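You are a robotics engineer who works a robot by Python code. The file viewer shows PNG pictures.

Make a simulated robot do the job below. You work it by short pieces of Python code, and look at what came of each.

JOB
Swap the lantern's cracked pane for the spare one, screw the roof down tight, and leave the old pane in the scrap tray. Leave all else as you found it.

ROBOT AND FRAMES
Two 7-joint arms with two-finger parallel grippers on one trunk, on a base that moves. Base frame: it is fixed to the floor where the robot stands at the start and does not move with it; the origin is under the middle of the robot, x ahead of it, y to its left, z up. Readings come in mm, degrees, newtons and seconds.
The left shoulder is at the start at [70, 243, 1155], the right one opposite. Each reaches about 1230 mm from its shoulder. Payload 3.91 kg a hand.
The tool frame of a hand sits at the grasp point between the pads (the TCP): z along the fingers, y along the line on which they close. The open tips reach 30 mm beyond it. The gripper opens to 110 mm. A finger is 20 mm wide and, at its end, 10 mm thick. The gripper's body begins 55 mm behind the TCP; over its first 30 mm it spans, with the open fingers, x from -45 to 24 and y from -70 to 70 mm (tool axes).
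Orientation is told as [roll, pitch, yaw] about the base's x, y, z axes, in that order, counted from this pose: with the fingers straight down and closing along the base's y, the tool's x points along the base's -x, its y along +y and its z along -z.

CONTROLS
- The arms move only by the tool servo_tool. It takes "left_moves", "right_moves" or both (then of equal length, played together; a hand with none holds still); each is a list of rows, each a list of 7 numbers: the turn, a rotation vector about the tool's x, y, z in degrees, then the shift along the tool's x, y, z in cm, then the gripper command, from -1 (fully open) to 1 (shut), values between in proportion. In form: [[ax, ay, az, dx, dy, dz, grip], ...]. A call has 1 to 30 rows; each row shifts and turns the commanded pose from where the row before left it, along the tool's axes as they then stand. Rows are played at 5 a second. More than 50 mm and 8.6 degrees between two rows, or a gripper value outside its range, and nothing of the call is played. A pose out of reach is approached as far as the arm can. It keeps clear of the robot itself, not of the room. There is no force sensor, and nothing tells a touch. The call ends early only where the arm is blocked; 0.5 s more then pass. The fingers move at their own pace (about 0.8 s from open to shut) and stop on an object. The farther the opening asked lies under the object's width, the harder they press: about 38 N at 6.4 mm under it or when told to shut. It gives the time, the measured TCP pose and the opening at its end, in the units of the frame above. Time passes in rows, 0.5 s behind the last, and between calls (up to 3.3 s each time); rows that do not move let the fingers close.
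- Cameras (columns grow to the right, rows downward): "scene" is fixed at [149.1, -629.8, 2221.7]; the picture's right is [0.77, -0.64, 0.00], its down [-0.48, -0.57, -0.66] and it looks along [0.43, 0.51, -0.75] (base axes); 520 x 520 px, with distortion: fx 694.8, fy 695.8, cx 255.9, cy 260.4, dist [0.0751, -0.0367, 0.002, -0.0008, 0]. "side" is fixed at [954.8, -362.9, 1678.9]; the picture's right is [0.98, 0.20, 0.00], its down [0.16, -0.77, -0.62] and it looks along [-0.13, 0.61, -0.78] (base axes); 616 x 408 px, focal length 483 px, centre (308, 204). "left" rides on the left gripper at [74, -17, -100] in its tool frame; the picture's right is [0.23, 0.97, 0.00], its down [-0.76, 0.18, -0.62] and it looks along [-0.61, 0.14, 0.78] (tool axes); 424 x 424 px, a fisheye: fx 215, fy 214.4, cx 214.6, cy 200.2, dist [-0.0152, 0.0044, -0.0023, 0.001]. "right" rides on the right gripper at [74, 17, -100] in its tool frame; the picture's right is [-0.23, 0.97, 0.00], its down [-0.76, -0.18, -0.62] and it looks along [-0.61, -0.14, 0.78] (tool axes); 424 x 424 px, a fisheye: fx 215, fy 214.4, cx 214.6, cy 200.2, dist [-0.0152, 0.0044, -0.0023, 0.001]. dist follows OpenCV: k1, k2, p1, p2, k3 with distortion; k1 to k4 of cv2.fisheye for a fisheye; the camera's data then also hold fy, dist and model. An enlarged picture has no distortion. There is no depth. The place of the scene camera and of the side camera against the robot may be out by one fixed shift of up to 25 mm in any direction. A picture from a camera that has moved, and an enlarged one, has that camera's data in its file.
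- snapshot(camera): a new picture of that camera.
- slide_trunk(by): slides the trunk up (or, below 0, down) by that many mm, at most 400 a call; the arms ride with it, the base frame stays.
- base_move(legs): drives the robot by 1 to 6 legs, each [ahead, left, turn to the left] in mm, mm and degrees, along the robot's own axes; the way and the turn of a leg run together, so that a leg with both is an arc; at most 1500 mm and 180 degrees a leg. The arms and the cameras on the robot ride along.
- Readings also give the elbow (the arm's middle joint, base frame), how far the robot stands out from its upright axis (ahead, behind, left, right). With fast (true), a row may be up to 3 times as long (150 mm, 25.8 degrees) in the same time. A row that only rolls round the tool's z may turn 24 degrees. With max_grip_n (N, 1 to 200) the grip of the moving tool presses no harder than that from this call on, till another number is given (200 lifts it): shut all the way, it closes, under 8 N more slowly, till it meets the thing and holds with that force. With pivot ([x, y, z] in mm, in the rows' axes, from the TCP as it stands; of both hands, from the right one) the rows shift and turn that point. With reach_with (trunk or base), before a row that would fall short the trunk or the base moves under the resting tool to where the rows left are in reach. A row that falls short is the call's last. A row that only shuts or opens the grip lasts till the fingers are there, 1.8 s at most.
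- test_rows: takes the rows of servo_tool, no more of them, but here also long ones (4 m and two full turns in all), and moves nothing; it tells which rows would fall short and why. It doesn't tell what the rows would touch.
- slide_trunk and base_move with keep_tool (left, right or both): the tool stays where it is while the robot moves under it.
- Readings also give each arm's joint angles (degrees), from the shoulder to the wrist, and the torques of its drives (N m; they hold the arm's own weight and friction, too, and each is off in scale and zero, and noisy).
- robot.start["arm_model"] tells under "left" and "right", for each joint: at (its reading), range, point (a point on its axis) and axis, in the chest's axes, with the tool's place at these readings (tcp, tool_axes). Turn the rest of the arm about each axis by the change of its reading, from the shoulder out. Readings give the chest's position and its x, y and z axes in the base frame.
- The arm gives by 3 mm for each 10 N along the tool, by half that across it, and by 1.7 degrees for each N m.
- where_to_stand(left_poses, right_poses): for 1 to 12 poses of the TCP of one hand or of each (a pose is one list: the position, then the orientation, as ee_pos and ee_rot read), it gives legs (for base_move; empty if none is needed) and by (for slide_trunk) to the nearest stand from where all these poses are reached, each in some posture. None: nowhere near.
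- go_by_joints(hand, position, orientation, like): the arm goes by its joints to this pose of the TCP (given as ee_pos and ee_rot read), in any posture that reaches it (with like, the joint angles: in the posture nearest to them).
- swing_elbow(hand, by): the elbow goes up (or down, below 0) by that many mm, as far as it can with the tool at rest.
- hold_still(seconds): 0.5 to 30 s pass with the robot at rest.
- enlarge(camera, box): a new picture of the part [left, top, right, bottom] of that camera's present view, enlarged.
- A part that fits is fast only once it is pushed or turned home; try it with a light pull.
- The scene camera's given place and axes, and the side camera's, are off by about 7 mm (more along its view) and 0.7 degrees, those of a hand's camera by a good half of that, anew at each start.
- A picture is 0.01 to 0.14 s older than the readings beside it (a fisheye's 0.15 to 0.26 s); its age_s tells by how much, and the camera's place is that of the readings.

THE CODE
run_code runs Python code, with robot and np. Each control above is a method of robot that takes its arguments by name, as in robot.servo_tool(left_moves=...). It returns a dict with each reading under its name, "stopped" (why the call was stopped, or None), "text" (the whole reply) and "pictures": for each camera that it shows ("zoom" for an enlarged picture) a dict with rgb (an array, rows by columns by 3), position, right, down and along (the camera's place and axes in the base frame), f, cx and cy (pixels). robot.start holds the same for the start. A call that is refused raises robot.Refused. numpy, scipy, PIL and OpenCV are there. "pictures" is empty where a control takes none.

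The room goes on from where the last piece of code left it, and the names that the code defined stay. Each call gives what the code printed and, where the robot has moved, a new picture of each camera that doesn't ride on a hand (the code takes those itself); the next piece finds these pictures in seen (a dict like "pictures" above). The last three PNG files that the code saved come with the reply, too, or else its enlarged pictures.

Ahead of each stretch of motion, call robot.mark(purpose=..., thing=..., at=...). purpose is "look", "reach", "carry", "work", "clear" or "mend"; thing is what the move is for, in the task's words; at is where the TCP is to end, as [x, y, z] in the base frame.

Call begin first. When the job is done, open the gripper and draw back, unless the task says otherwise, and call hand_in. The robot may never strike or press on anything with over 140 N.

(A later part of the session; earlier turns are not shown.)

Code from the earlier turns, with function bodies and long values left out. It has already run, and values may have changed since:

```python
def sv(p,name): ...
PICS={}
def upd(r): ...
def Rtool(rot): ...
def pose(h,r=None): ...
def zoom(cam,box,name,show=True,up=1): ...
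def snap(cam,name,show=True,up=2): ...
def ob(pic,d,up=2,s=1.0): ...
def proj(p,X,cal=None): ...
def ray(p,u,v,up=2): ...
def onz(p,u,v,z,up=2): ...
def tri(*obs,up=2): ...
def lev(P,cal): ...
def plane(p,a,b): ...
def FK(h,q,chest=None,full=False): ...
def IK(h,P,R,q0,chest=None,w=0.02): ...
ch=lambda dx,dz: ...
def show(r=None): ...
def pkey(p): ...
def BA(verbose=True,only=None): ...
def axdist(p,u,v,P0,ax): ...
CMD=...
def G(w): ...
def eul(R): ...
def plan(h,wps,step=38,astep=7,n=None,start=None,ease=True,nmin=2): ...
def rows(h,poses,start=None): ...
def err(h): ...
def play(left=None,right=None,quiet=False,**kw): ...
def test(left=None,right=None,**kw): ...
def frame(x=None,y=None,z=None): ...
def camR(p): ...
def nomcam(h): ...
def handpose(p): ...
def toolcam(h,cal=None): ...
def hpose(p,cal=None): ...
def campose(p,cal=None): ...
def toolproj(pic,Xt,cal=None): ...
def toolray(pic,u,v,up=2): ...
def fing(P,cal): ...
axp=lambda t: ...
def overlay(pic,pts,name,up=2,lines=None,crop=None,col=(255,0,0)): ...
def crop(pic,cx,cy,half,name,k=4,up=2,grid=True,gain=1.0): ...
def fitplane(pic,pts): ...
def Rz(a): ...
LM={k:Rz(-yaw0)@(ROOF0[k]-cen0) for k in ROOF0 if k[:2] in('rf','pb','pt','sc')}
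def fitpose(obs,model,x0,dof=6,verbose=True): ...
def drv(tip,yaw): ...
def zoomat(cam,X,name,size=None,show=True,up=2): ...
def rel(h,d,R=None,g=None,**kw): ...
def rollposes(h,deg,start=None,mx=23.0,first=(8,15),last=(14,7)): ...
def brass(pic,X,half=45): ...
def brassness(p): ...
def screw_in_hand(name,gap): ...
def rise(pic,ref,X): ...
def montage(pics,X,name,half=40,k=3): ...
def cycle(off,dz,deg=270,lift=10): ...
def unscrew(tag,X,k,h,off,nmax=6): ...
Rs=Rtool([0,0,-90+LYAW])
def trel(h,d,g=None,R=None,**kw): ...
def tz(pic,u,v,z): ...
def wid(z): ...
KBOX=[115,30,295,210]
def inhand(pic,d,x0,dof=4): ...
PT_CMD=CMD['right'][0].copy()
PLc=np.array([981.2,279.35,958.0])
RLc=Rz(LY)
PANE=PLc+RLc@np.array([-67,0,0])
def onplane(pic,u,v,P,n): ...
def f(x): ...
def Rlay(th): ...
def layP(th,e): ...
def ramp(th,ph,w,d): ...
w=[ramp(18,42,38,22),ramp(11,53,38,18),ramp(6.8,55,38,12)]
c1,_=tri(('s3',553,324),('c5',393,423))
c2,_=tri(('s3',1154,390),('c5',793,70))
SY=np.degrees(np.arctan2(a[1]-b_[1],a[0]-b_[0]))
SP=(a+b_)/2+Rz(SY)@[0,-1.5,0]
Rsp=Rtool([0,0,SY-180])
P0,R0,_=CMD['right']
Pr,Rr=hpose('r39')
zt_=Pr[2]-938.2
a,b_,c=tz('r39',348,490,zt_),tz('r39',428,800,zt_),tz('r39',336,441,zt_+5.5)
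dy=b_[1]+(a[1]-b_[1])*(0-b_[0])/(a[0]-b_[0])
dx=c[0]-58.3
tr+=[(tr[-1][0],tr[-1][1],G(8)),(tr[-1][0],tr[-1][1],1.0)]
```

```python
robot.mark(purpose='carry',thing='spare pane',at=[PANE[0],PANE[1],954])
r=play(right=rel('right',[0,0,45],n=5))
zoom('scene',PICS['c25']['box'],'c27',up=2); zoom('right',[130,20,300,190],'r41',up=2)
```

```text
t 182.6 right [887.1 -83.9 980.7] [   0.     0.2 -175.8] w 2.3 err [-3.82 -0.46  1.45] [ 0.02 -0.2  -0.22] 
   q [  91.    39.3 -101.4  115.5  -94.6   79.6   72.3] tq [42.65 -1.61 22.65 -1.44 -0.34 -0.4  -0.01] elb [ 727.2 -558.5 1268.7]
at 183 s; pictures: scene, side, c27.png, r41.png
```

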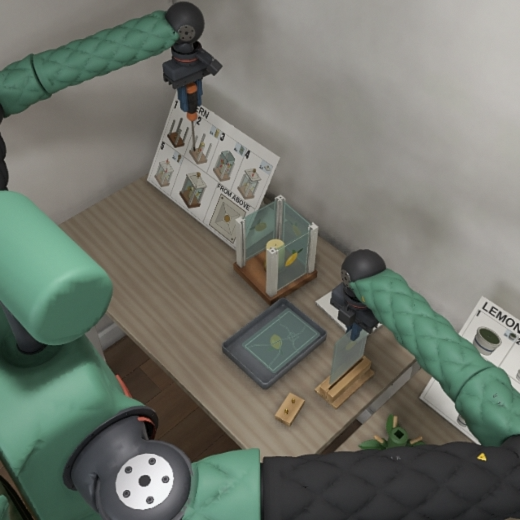

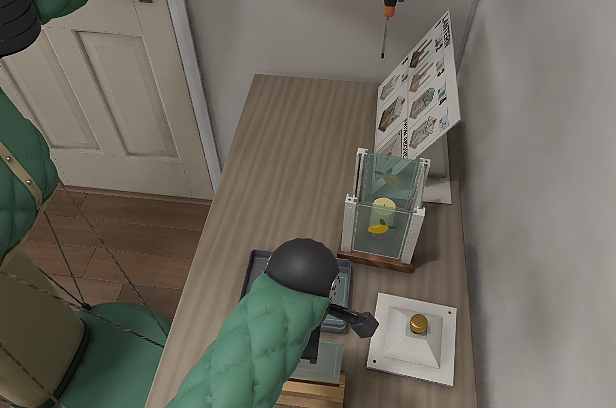

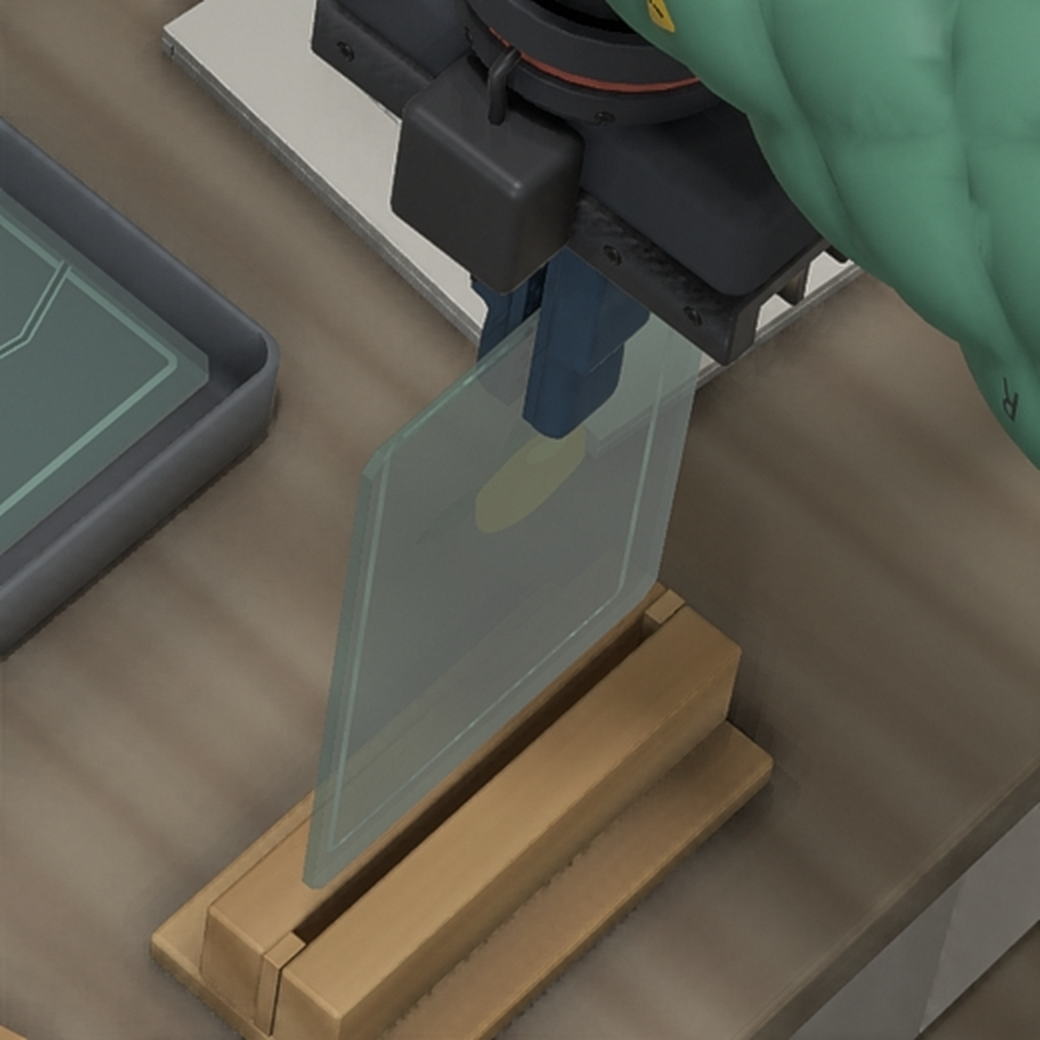

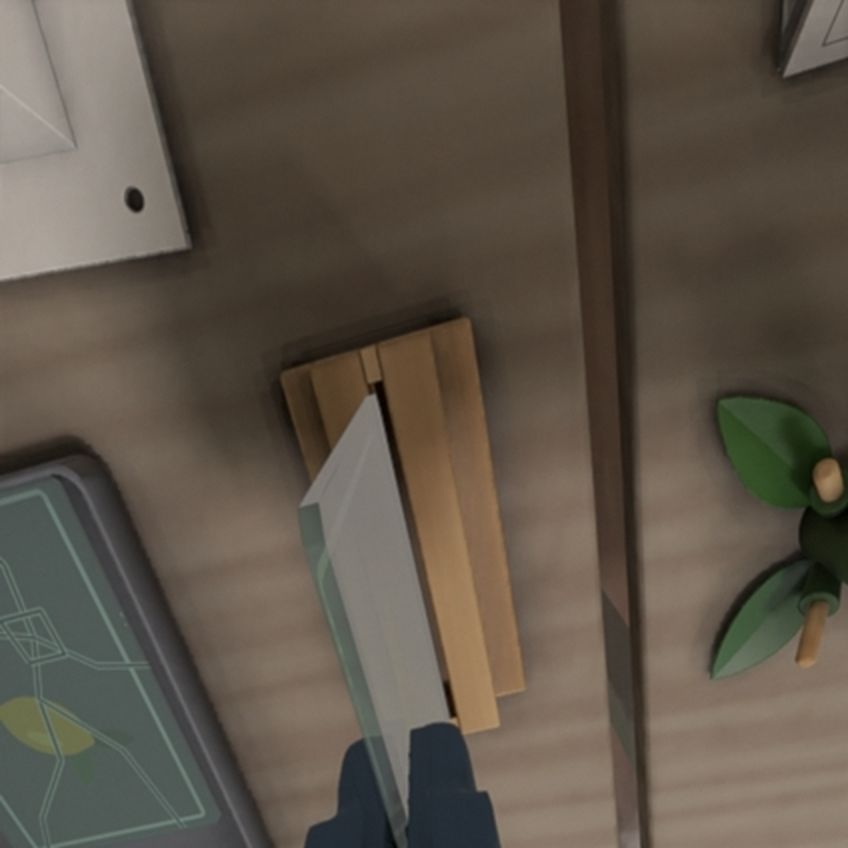

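```python
Ph=np.array([PANE[0]+1.3,PANE[1]+1.8,1133.5])
tr=plan('right',[([885,-30,1075],Rtool([0,0,-155]),None),([900,140,1152],Rtool([0,0,-112]),None),(Ph+[-2,-12,14],Rs,None),(Ph,None,None)],step=32,astep=7)
test(right=tr)
r=play(right=tr+[tr[-1]])
zoom('scene',[222,185,309,272],'c28',up=2); zoom('right',[175,70,240,135],'r42',up=2); zoom('right',[190,130,250,190],'r43',up=2)
```

```text
17 every row is in reach
t 186.6 right [ 913.4  281.7 1134.5] [ -0.1  -0.2 -91.5] w 2.3 err [-2.12 -1.17  1.  ] [-0.2   0.11 -0.04] 
   q [ 98.1   1.5 -91.5  86.6 -82.4  88.9  -3.4] tq [48.06  2.81 23.28 -3.06 -0.5  -0.56  0.24] elb [ 818.7 -217.8 1335.9]
at 187 s; pictures: scene, side, c28.png, r42.png, r43.png
```

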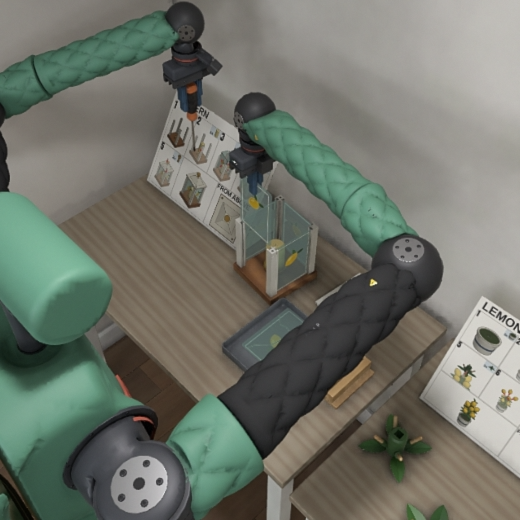

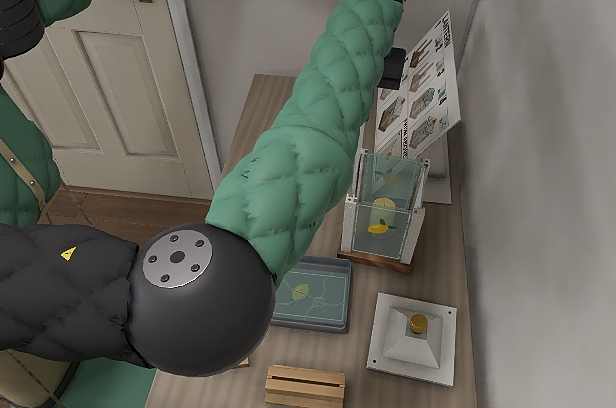

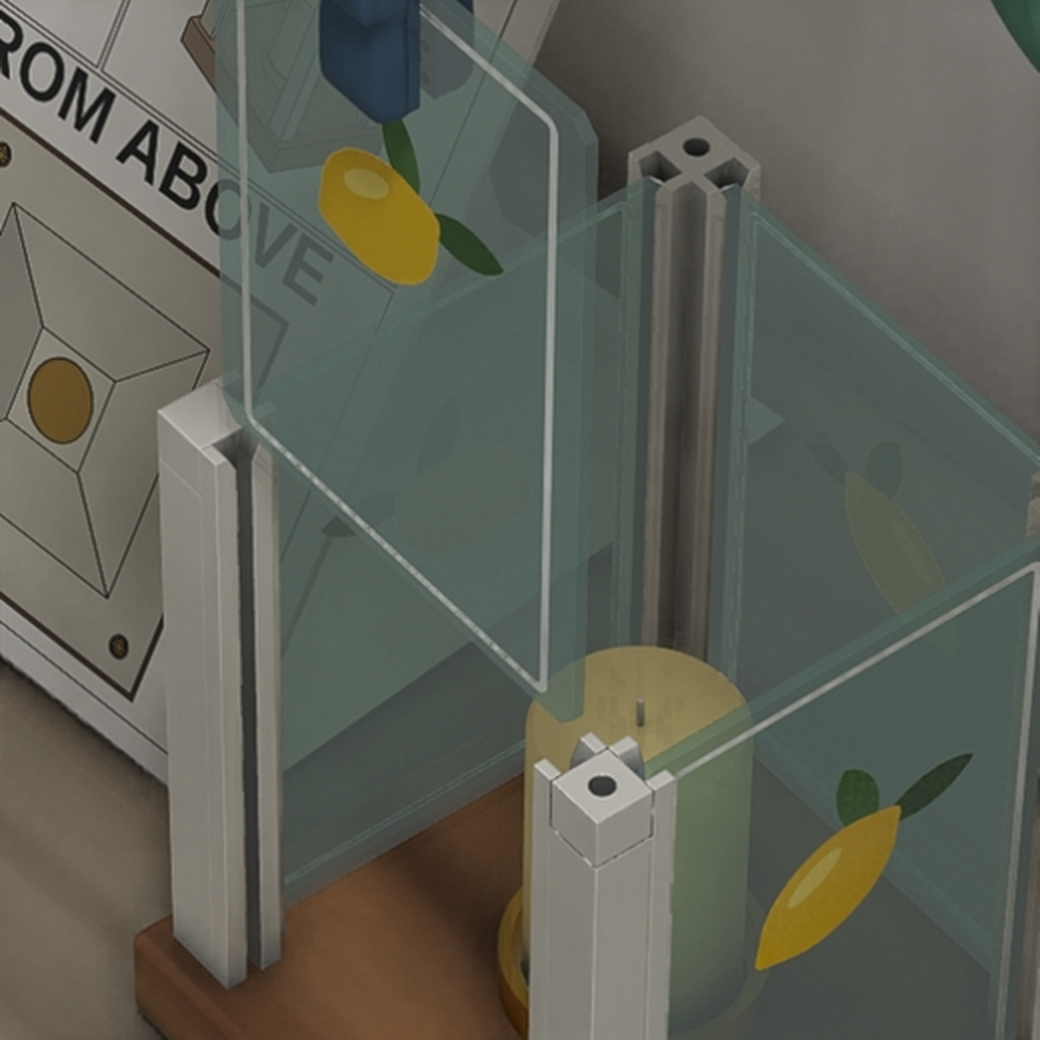

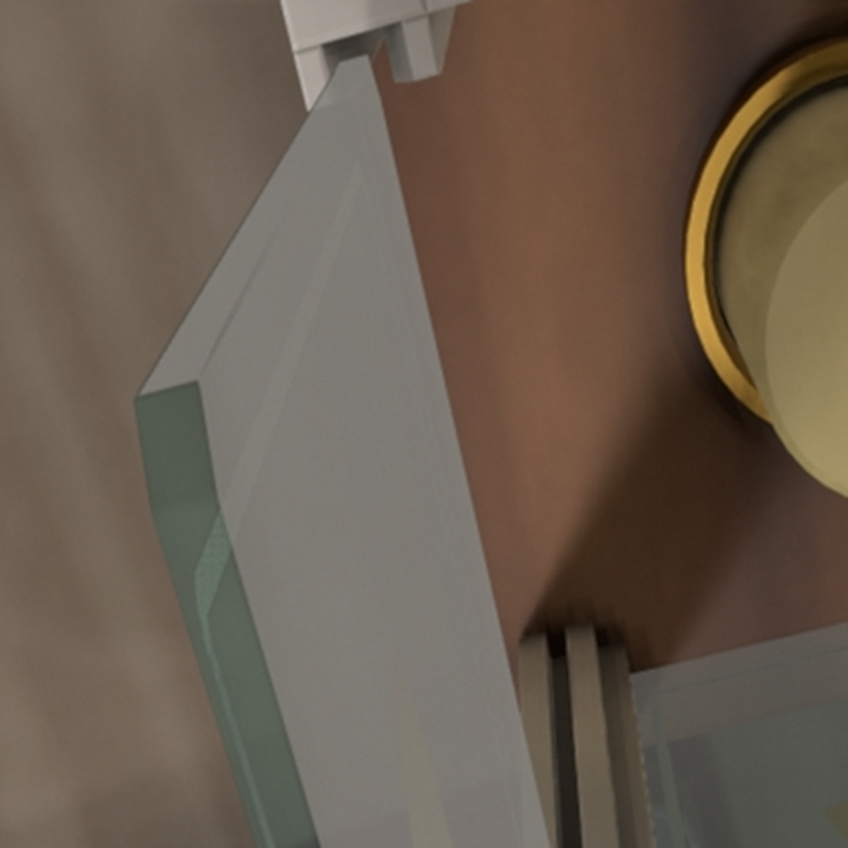

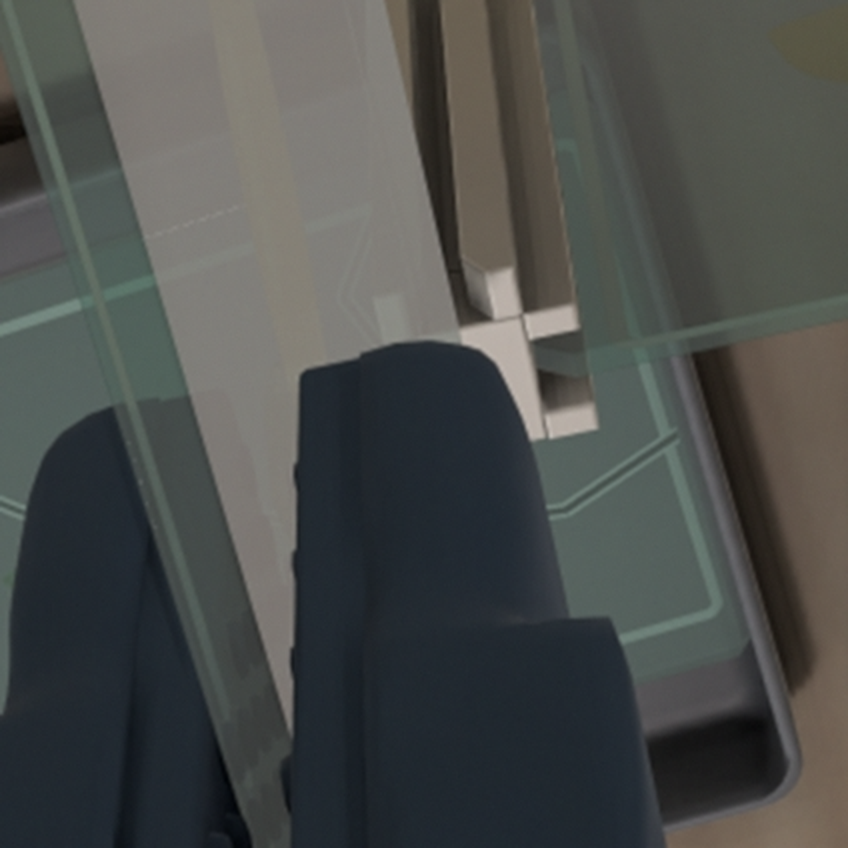

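```python
Pr,Rr=hpose('r42'); zs=Pr[2]-958; print(Pr,eul(Rr),zs)
print('pane low end',tz('r42',339,61,162),tz('r42',367,55,162))
print('pane top end',tz('r42',136,399,4),tz('r42',198,381,4))
print('pane bottom inner edge',tz('r42',380,100,168),tz('r42',549,846,168),tz('r43',460,335,168))
print('far mouth back',tz('r42',321,46,zs),tz('r42',385,29,zs),'fin',tz('r42',311,111,zs),tz('r42',411,80,zs),tz('r42',438,73,zs))
print('near fins',tz('r43',484,268,zs),tz('r43',512,266,zs),tz('r43',492,320,zs),tz('r43',372,296,zs),tz('r43',398,293,zs))
for uv in[(563,721),(575,718),(584,712),(224,388),(590,128),(580,108)]:
    print(uv,Rr.T@(onplane('c28',*uv,Pr-1.5*Rr[:,1],Rr[:,1])-Pr))
print('slot mouths in tool',[Rr.T@(PLc+RLc@[-67,s*59.5,0]-Pr) for s in(1,-1)])
```

```text
[ 913.46  281.3  1134.67] [ -0.08  -0.16 -91.5 ] 176.665231578065
pane low end [ 57.92  -1.6  162.  ] [ 57.76   1.32 162.  ]
pane top end [57.32 -1.75  4.  ] [57.38  1.18  4.  ]
pane bottom inner edge [ 53.31   1.22 168.  ] [-29.23   1.32 168.  ] [-56.47   1.36 168.  ]
far mouth back [ 58.77  -4.23 176.67] [ 58.67   2.85 176.67] fin [ 53.39  -6.93 176.67] [ 53.64   4.4  176.67] [ 53.59   7.4  176.67]
near fins [-53.83   4.76 176.67] [-54.28   7.63 176.67] [-59.74   4.43 176.67] [-54.22  -7.26 176.67] [-54.51  -4.54 176.67]
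(563, 721) [-55.93  -1.5  165.23]
(575, 718) [-59.72  -1.5  161.12]
(584, 712) [-62.51  -1.5  156.97]
(224, 388) [ 57.94  -1.5  159.34]
(590, 128) [-59.85  -1.5   -1.83]
(580, 108) [-56.78  -1.5   -4.68]
slot mouths in tool [array([ 59.78,   0.98, 176.5 ]), array([-59.22,   1.04, 176.83])]
at 187 s; pictures: none, as the robot has not moved
```

```python
r=play(right=rel('right',[0,0,-30],n=6))
zoom('scene',[222,185,309,272],'c29',up=2); zoom('right',[175,60,240,125],'r44',up=2)
```

```text
t 188.2 right [ 914.4  280.4 1103.7] [ -0.1   0.1 -91.7] w 2.3 err [-1.12 -2.47  0.2 ] [ 0.1   0.1  -0.24] 
   q [ 96.4   1.5 -92.9  86.9 -83.9  87.3  -3.2] tq [47.46  1.49 22.32 -3.59 -0.3  -0.33  0.08] elb [ 823.7 -220.2 1319.2]
at 188 s; pictures: scene, side, c29.png, r44.png
```

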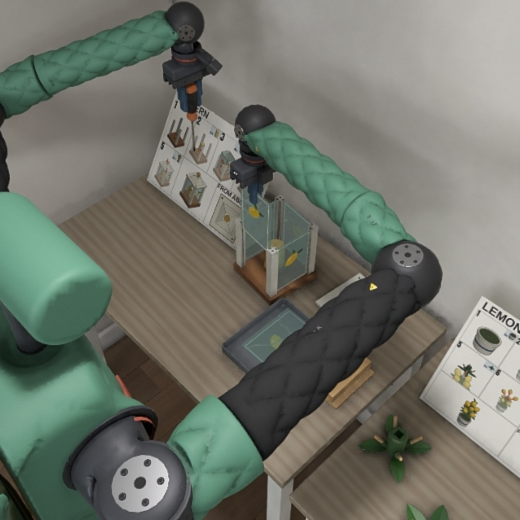

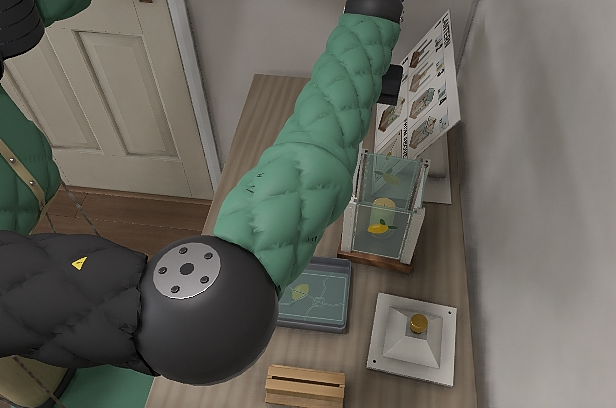

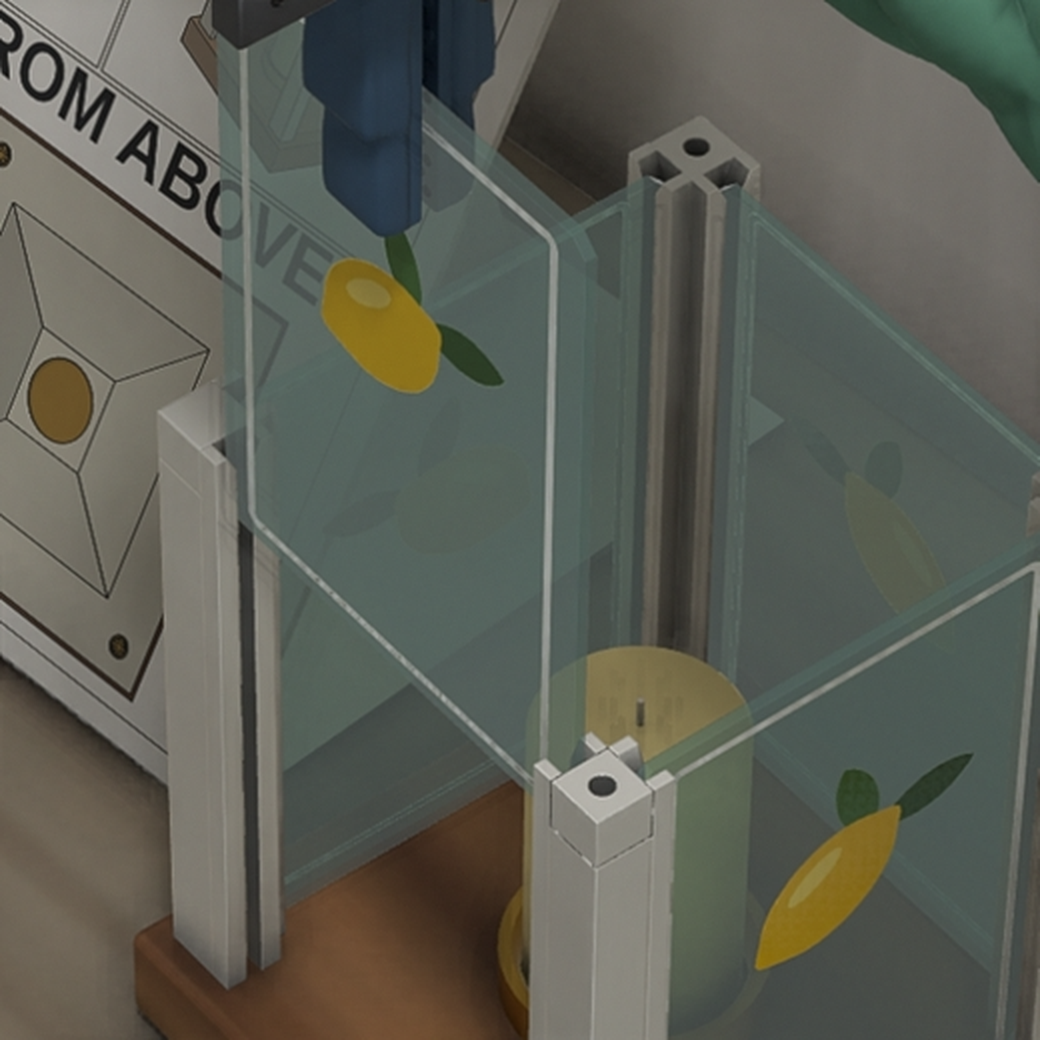

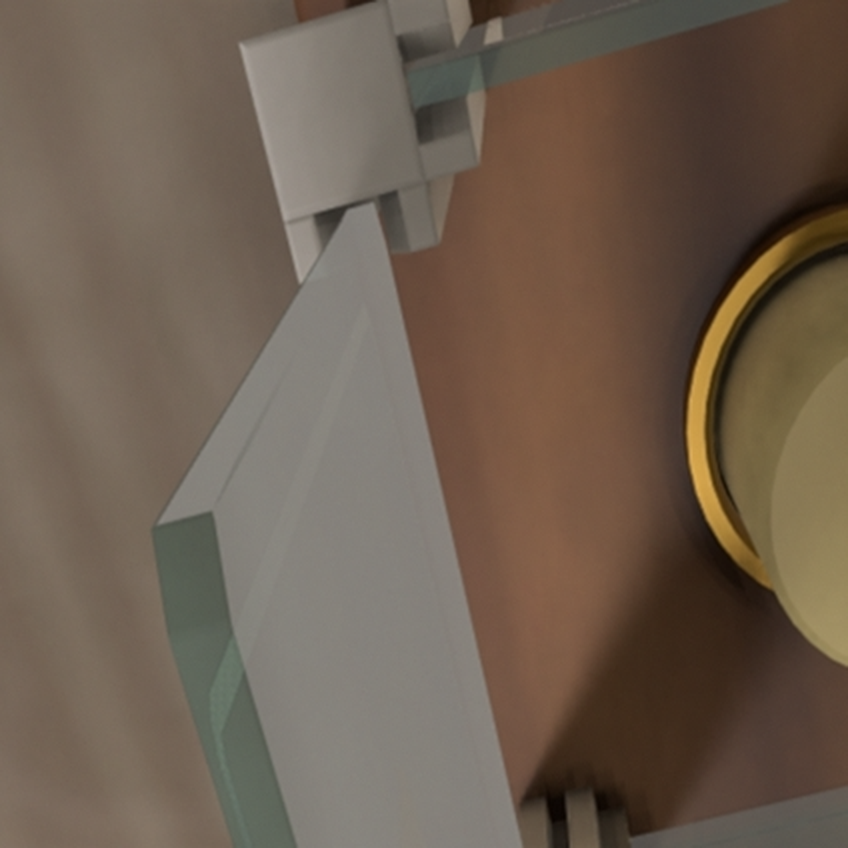

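```python
r=play(right=rel('right',[-0.2,0,-141],step=18))
zoom('scene',[228,185,328,285],'c30',up=2)
```

```text
t 190.4 right [912.3 281.9 963.6] [  0.    0.  -91.7] w 2.3 err [-3.02 -0.97  1.1 ] [ 0.    0.   -0.24] 
   q [ 88.7   0.8 -99.1  85.9 -91.1  80.4  -2.9] tq [47.42  0.98 21.81 -1.09 -0.22 -0.06  0.27] elb [ 827.7 -213.  1245.5]
at 190 s; pictures: scene, side, c30.png
```

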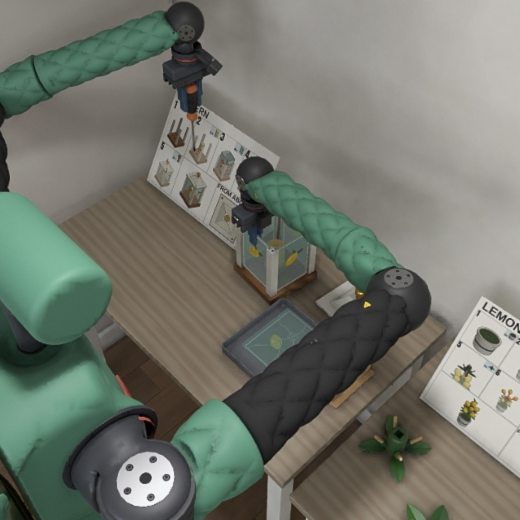

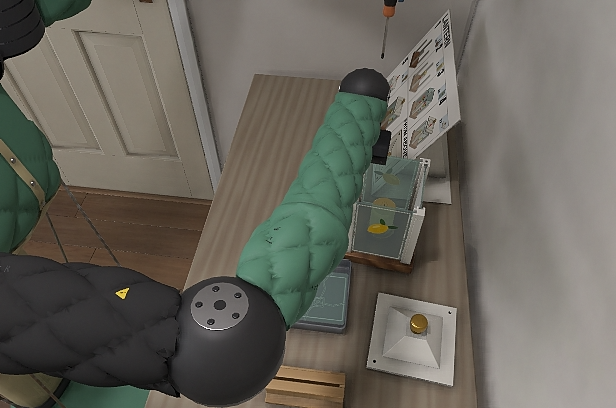

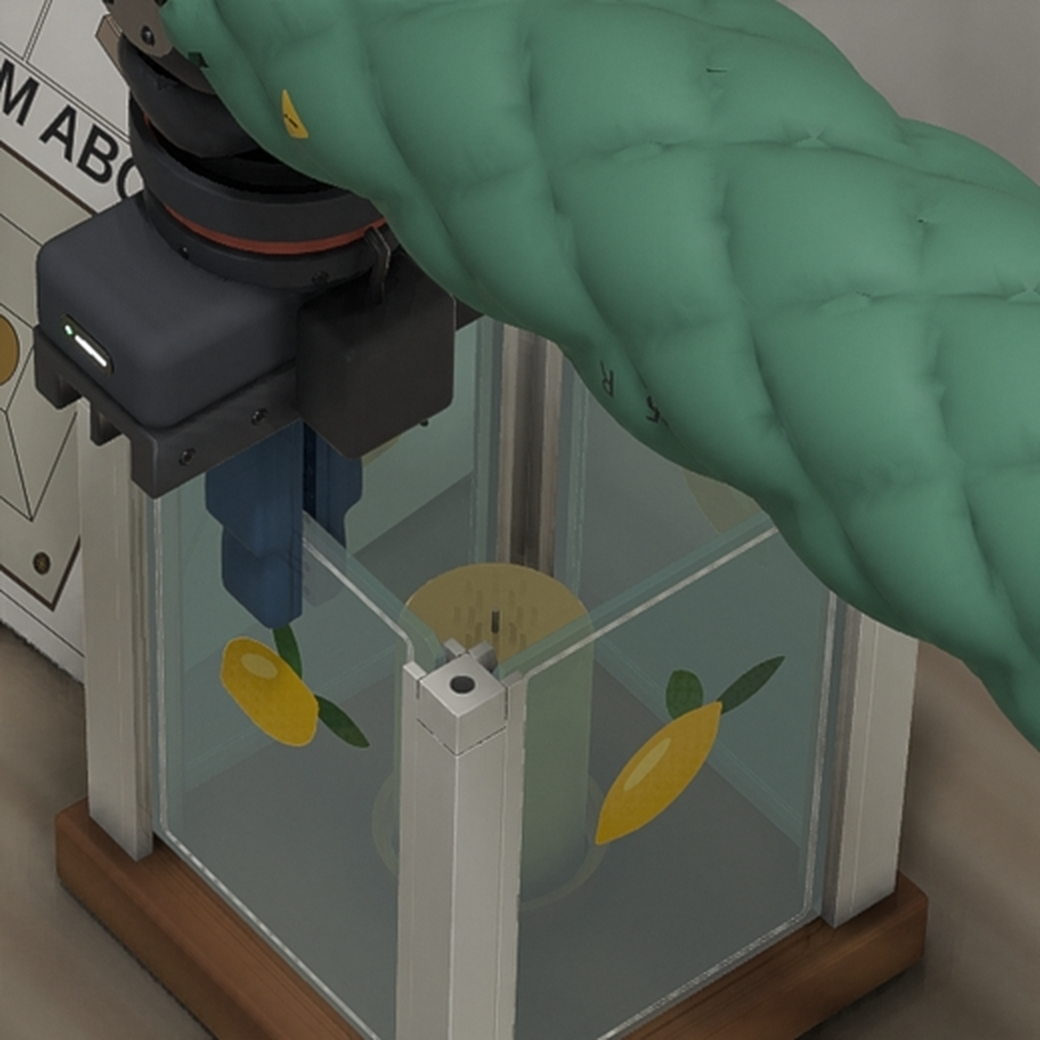

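```python
robot.mark(purpose='work',thing='spare pane',at=[PANE[0],PANE[1],954])
r=play(right=rel('right',[0,0,-12.5],n=4))
zoom('scene',[228,185,328,285],'c31',up=2)
```

```text
t 191.5 right [913.1 281.7 953.4] [ -0.1   0.  -91.7] w 2.3 err [-2.22 -1.17  3.4 ] [ 0.    0.1  -0.24] 
   q [ 88.1   0.7 -99.5  85.6 -91.6  80.   -3.1] tq [43.43  1.24 17.38 -2.74 -0.43  0.56  0.03] elb [ 824.1 -212.9 1237.9]
at 192 s; pictures: scene, side, c31.png
```

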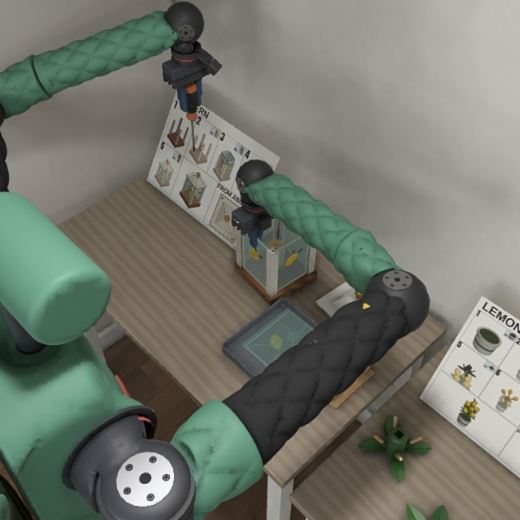

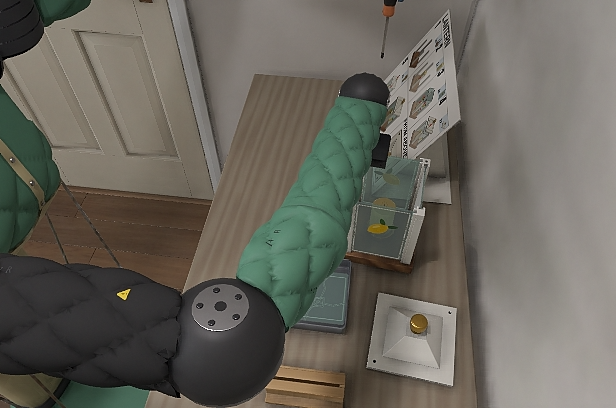

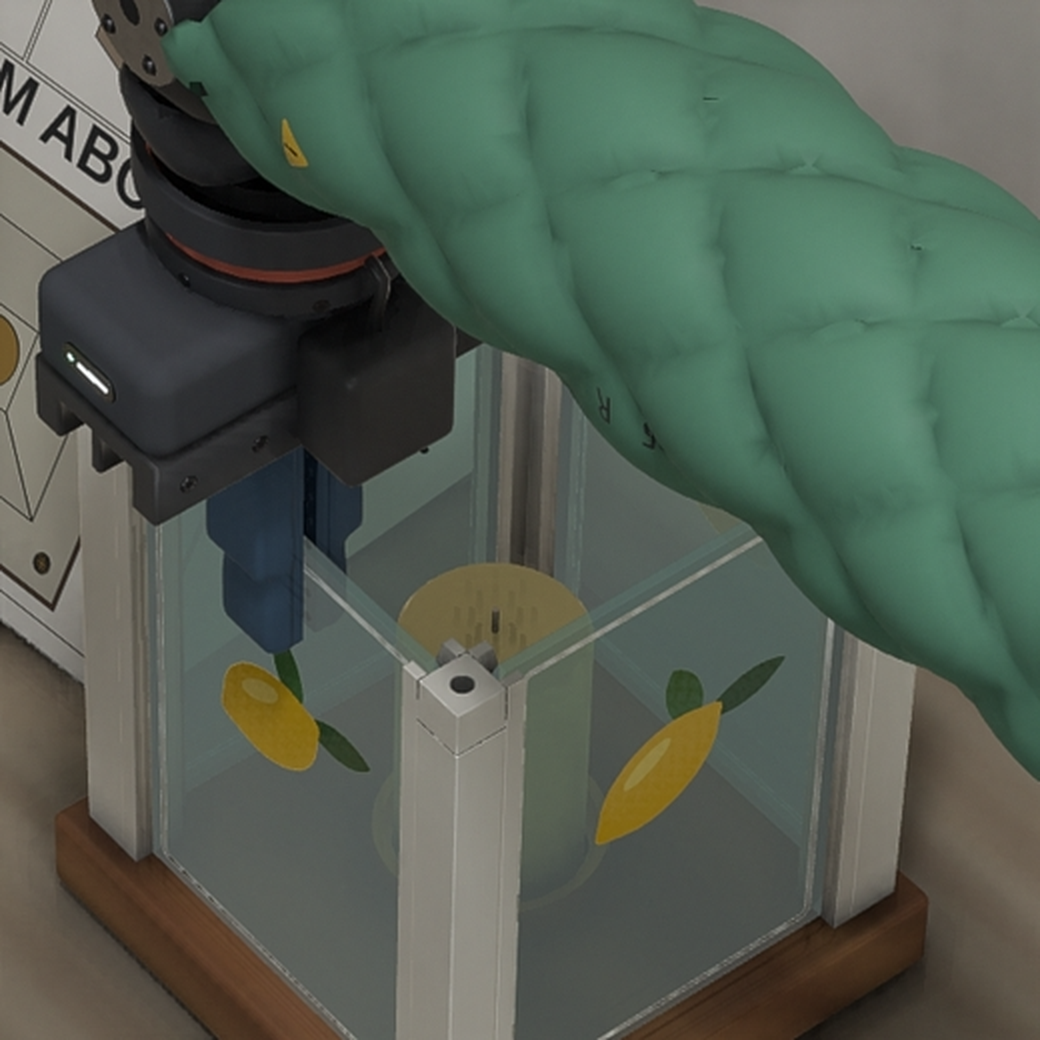

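```python
o=dict(s27=dict(rf01=(273,18),rf11=(851,135),rf10=(824,712),rf00=(183,569),pb01=(353,120),pb11=(750,202),pb10=(724,585),pb00=(301,491),pt00=(469,340),pt10=(627,374),hA=(242,529),hB=(801,168)))
xr,_=fitpose(o,LM,[1074,54,768,-1.5,0,0],dof=4)
P0,R0,_=CMD['right']
robot.mark(purpose='clear',thing='spare pane',at=(P0+[0,0,55]).tolist())
tr=[(P0+[0,0,2.5],R0,1.0),(P0+[0,0,2.5],R0,G(26))]
tr+=plan('right',[(P0+[0,0,52],None,None)],start=tr[-1],n=3)
r=play(right=tr,quiet=True)
Pk2=np.array([PT_CMD[0]+0.5,PT_CMD[1]+0.5,870])
tr=plan('right',[([960,215,1030],None,G(40)),([1055,85,990],None,G(58)),(Pk2+[0,0,40],None,None),(Pk2,None,None)],step=36)
robot.mark(purpose='reach',thing='roof',at=[xr[0],xr[1],838])
r=play(right=tr+[tr[-1]])
zoom('right',KBOX,'r45',up=2); zoom('scene',[228,185,328,285],'c32',up=2); zoom('side',[335,138,438,206],'s33',up=2)
```

```text
pose [1074.99   51.37  770.93   -1.39    0.      0.  ] res [-1.1 -0.3  0.5  0.6  1.   0.1  1.1 -2.1  0.4  0.4 -1.1  0.2  0.2  0.1  0.1 -0.  -0.3  0.2 -1.2 -0.1 -0.4  0.8  0.7 -0.2]
t 196.3 right [1073.4   55.2  871. ] [  0.   -0.1 -91.6] w 57.0 err [-2.1 -0.3  1. ] [-0.1   0.   -0.14] 
   q [  83.6   16.7 -101.4   78.4  -94.    75.4  -25.5] tq [50.93  0.27 20.85 -0.74 -0.53 -0.43 -0.01] elb [ 809.  -360.2 1194.7]
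at 196 s; pictures: scene, side, r45.png, c32.png, s33.png
```

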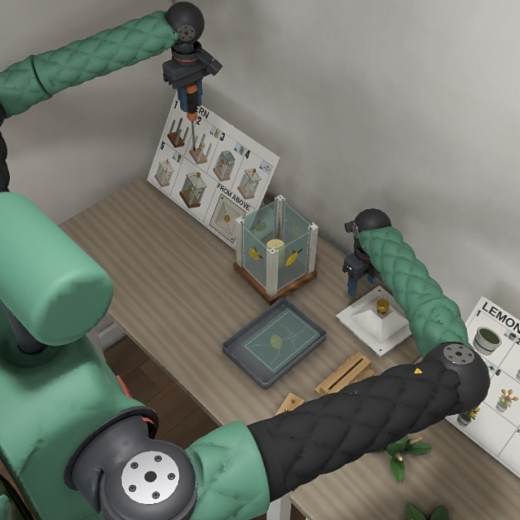

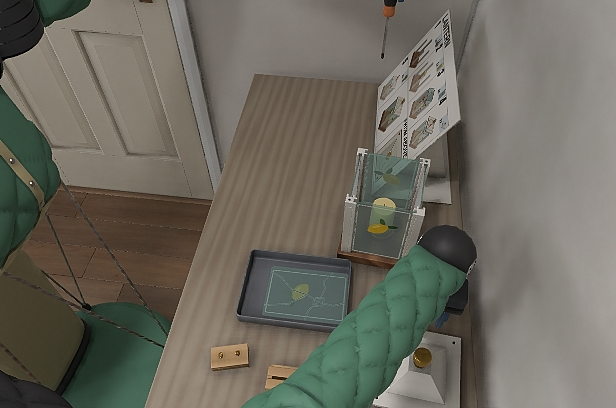

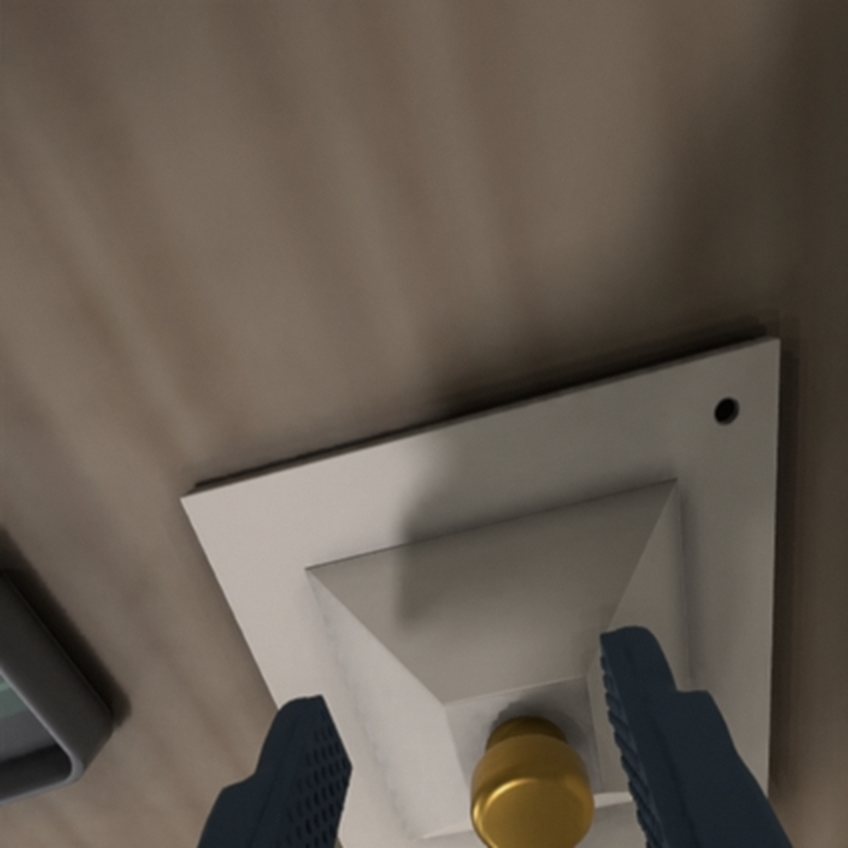

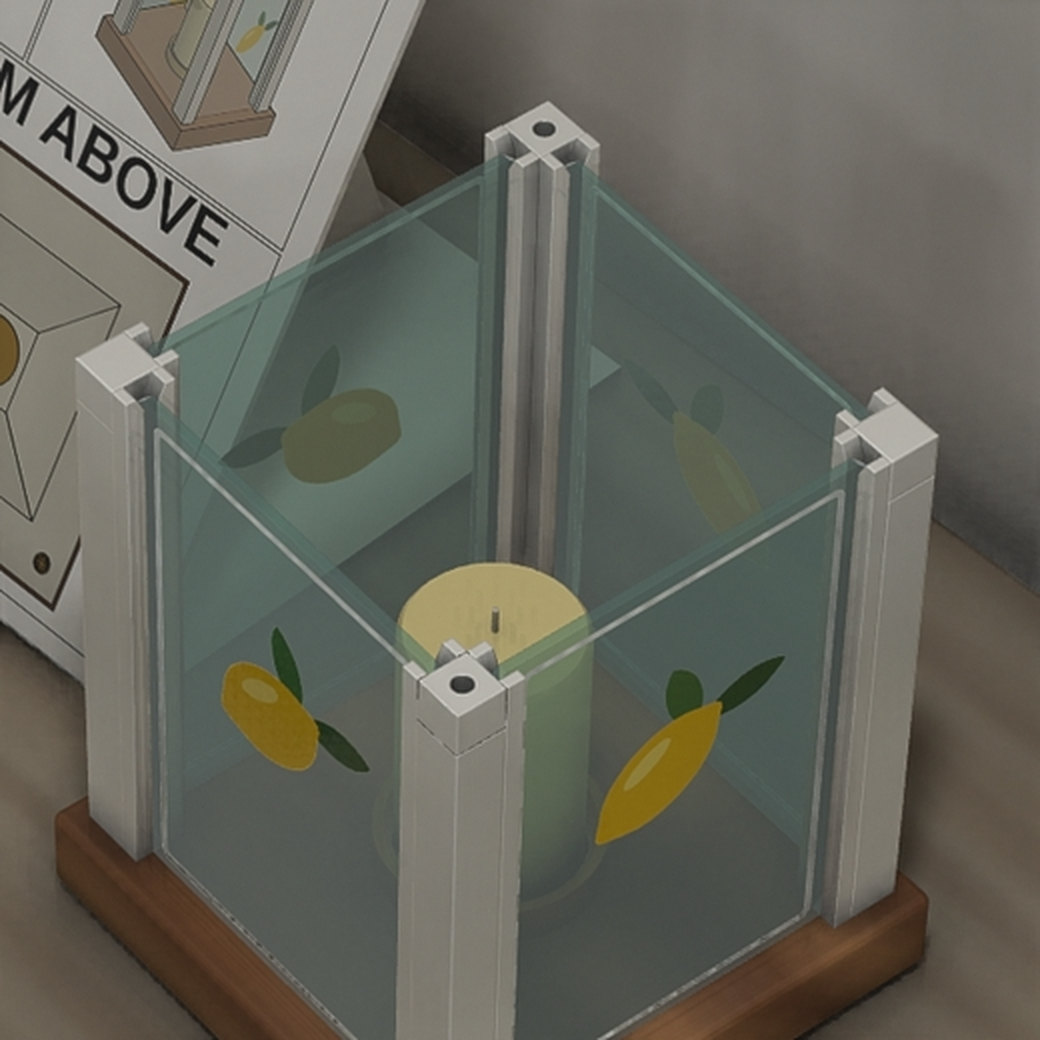

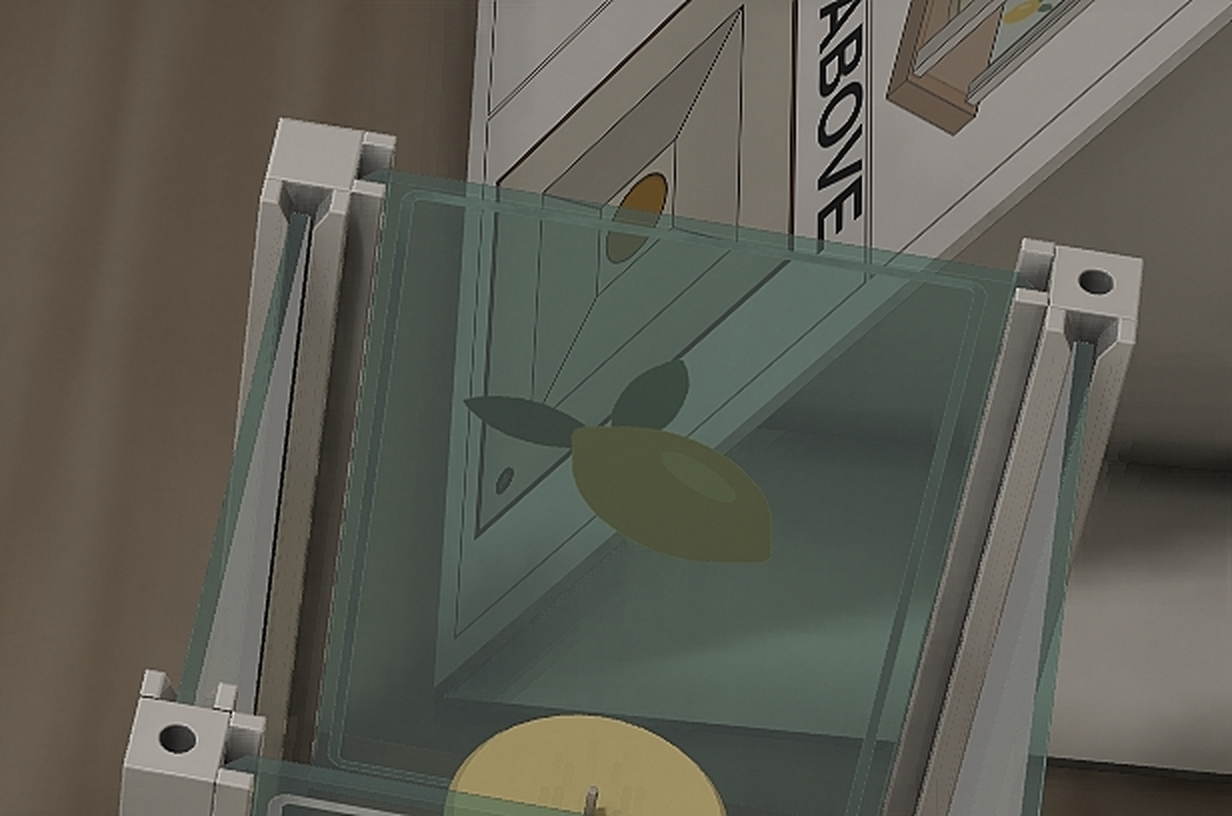

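```python
print([np.round(p[0]).tolist() for p in tr])
zoom('scene',[325,270,425,370],'c33',up=2)
x,(R_,P_)=fitpose({'r45':dict(rf01=(181,498),rf11=(781,338),pb01=(306,570),pb11=(677,479),pt01=(444,704),pt11=(586,678),hB=(727,411),pb00=(420,838))},LM,[1090,-15,769,-1.5,0,0],dof=6)
x,(R_,P_)=fitpose({'r45':dict(rf01=(181,498),rf11=(781,338),pb01=(306,570),pb11=(677,479),pt01=(444,704),pt11=(586,678),hB=(727,411),pb00=(420,838))},LM,[1090,-15,769,-1.5,0,0],dof=4)
Pr,Rr=hpose('r45'); print(Pr,Rr.T@(P_-Pr))
zoom('side',[195,330,295,396],'s34',up=2)
```

```text
[[921.0, 273.0, 1008.0], [934.0, 253.0, 1019.0], [952.0, 227.0, 1029.0], [971.0, 199.0, 1029.0], [993.0, 170.0, 1025.0], [1015.0, 140.0, 1017.0], [1035.0, 112.0, 1007.0], [1051.0, 91.0, 994.0], [1062.0, 74.0, 976.0], [1072.0, 61.0, 943.0], [1076.0, 56.0, 907.0], [1076.0, 56.0, 882.0], [1076.0, 56.0, 870.0]]
pose [1080.59   14.44  767.56   -1.19    0.16   -0.48] res [ 1.   1.4 -0.2 -0.1  1.  -0.3  0.6 -0.5 -0.4  2.4 -0.3 -1.3  0.5 -0.7 -7.5 -0.3]
pose [1080.52   14.47  767.65   -1.35    0.      0.  ] res [ 0.4  0.9 -0.8  0.4  0.8 -0.5  0.4 -0.6  0.4  2.   0.6 -2.   0.2 -0.6 -8.3  0.7]
[1073.58   54.23  871.44] [-39.3    8.04 103.88]
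at 196 s; pictures: c33.png, s34.png
```

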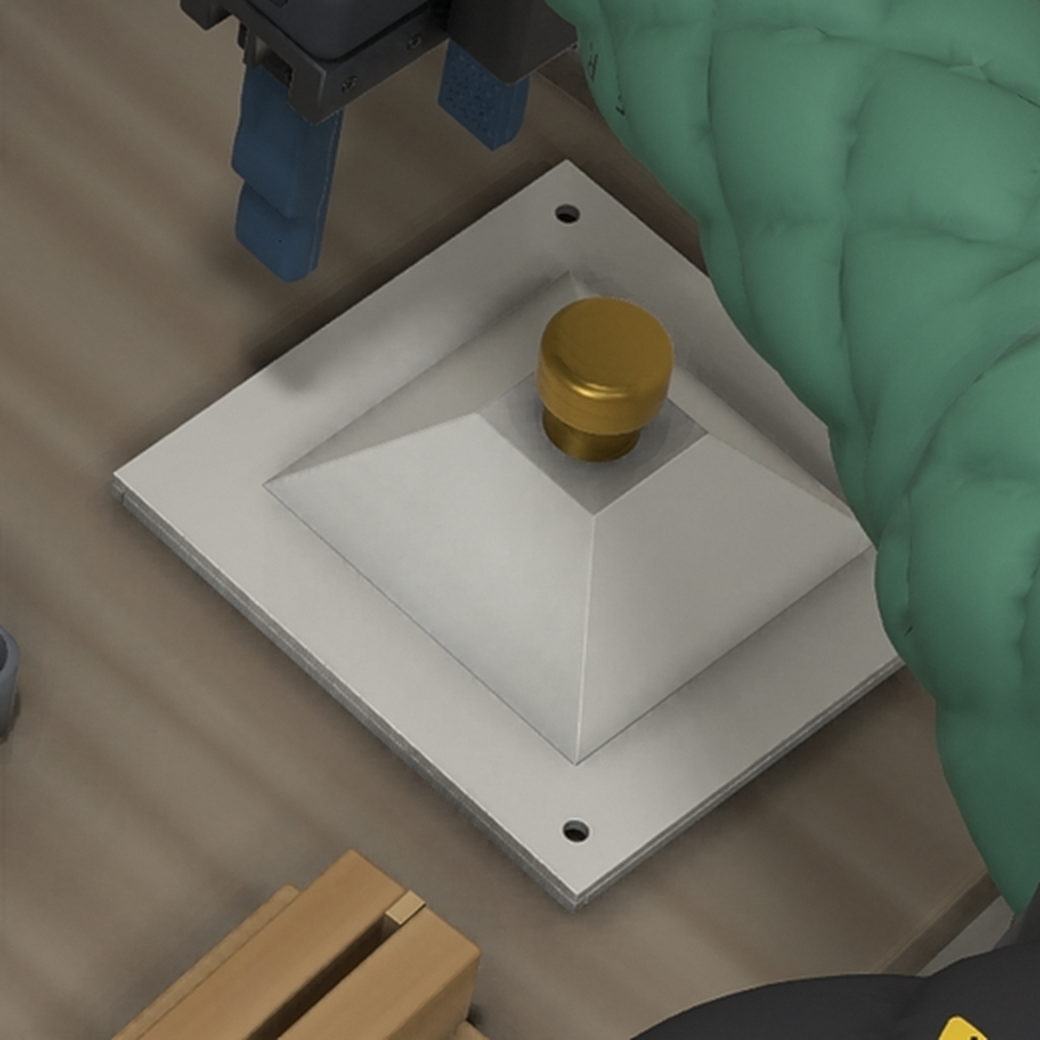

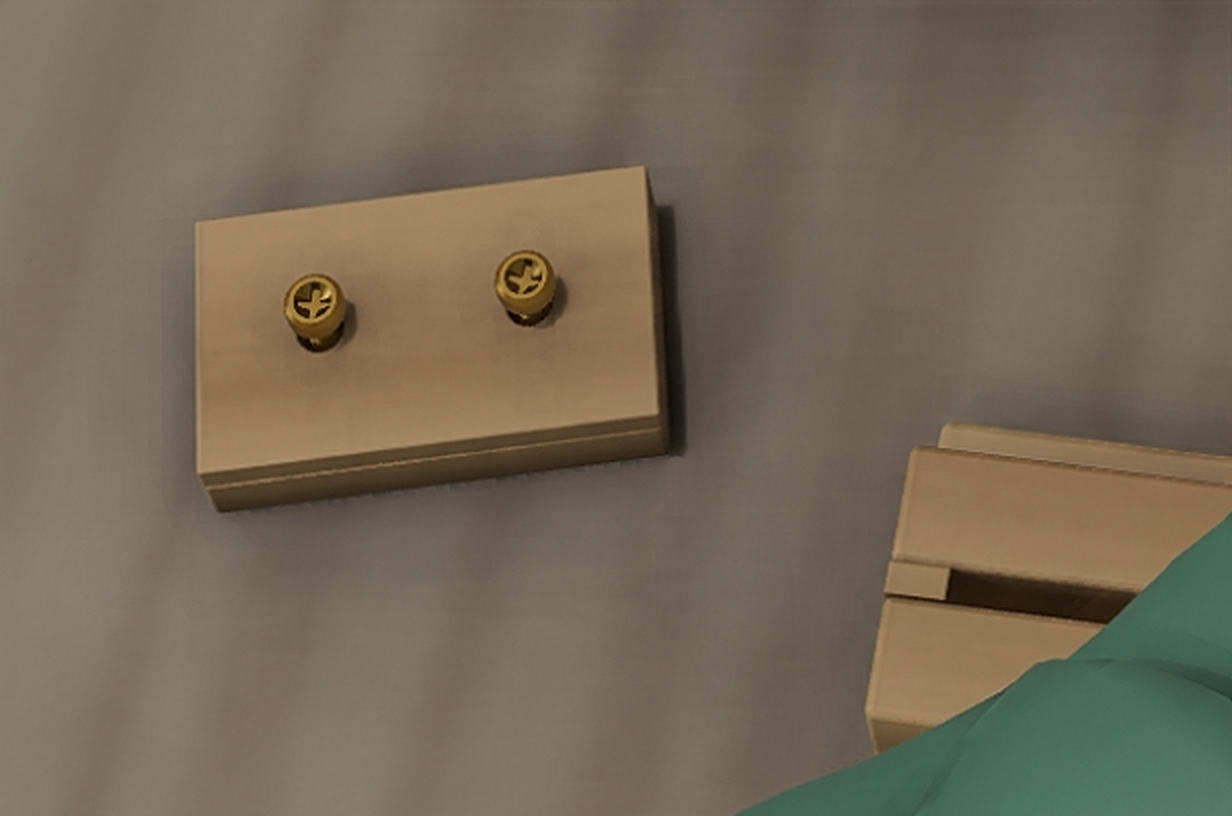

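```python
d33=dict(rf01=(114,474),rf11=(567,159),rf00=(576,895),pb01=(263,485),pb00=(577,765),pt00=(595,516),pt10=(708,435),hA=(576,830),hB=(567,213))
x,_=fitpose({'c33':d33},LM,[1090,-15,769,-1.5,0,0],dof=4)
print(PICS['c33']['age_s'],PICS['r45']['age_s'],PICS['c33']['st']['time'])
r=upd(robot.hold_still(seconds=0.5)); show()
zoom('scene',[325,270,425,370],'c34',up=2); zoom('right',[125,60,305,240],'r46',up=2)
```

```text
pose [1083.62  -15.    772.59   -0.54    0.      0.  ] res [-1.1 -1.4 -0.1  0.8  1.6 -0.4  0.5  0.7 -1.5  0.1 -1.  -0.5  0.1 -1.6  0.7  1.   0.7  1.4]
0.031 0.199 196.3
t 196.9 stopped None
left [ 928.3  545.6 1215. ] [ 0.6  0.2 88.7] w 29.3 q [  87.3   71.9  -70.   101.7   92.7 -107.2  118.6] elb [ 486.4  747.6 1264.1]
right [1073.3   55.3  871.3] [  0.   -0.2 -91.6] w 57.0 q [  83.6   16.7 -101.4   78.5  -94.    75.4  -25.5] elb [ 809.  -360.2 1194.7]
at 197 s; pictures: scene, side, c34.png, r46.png
```

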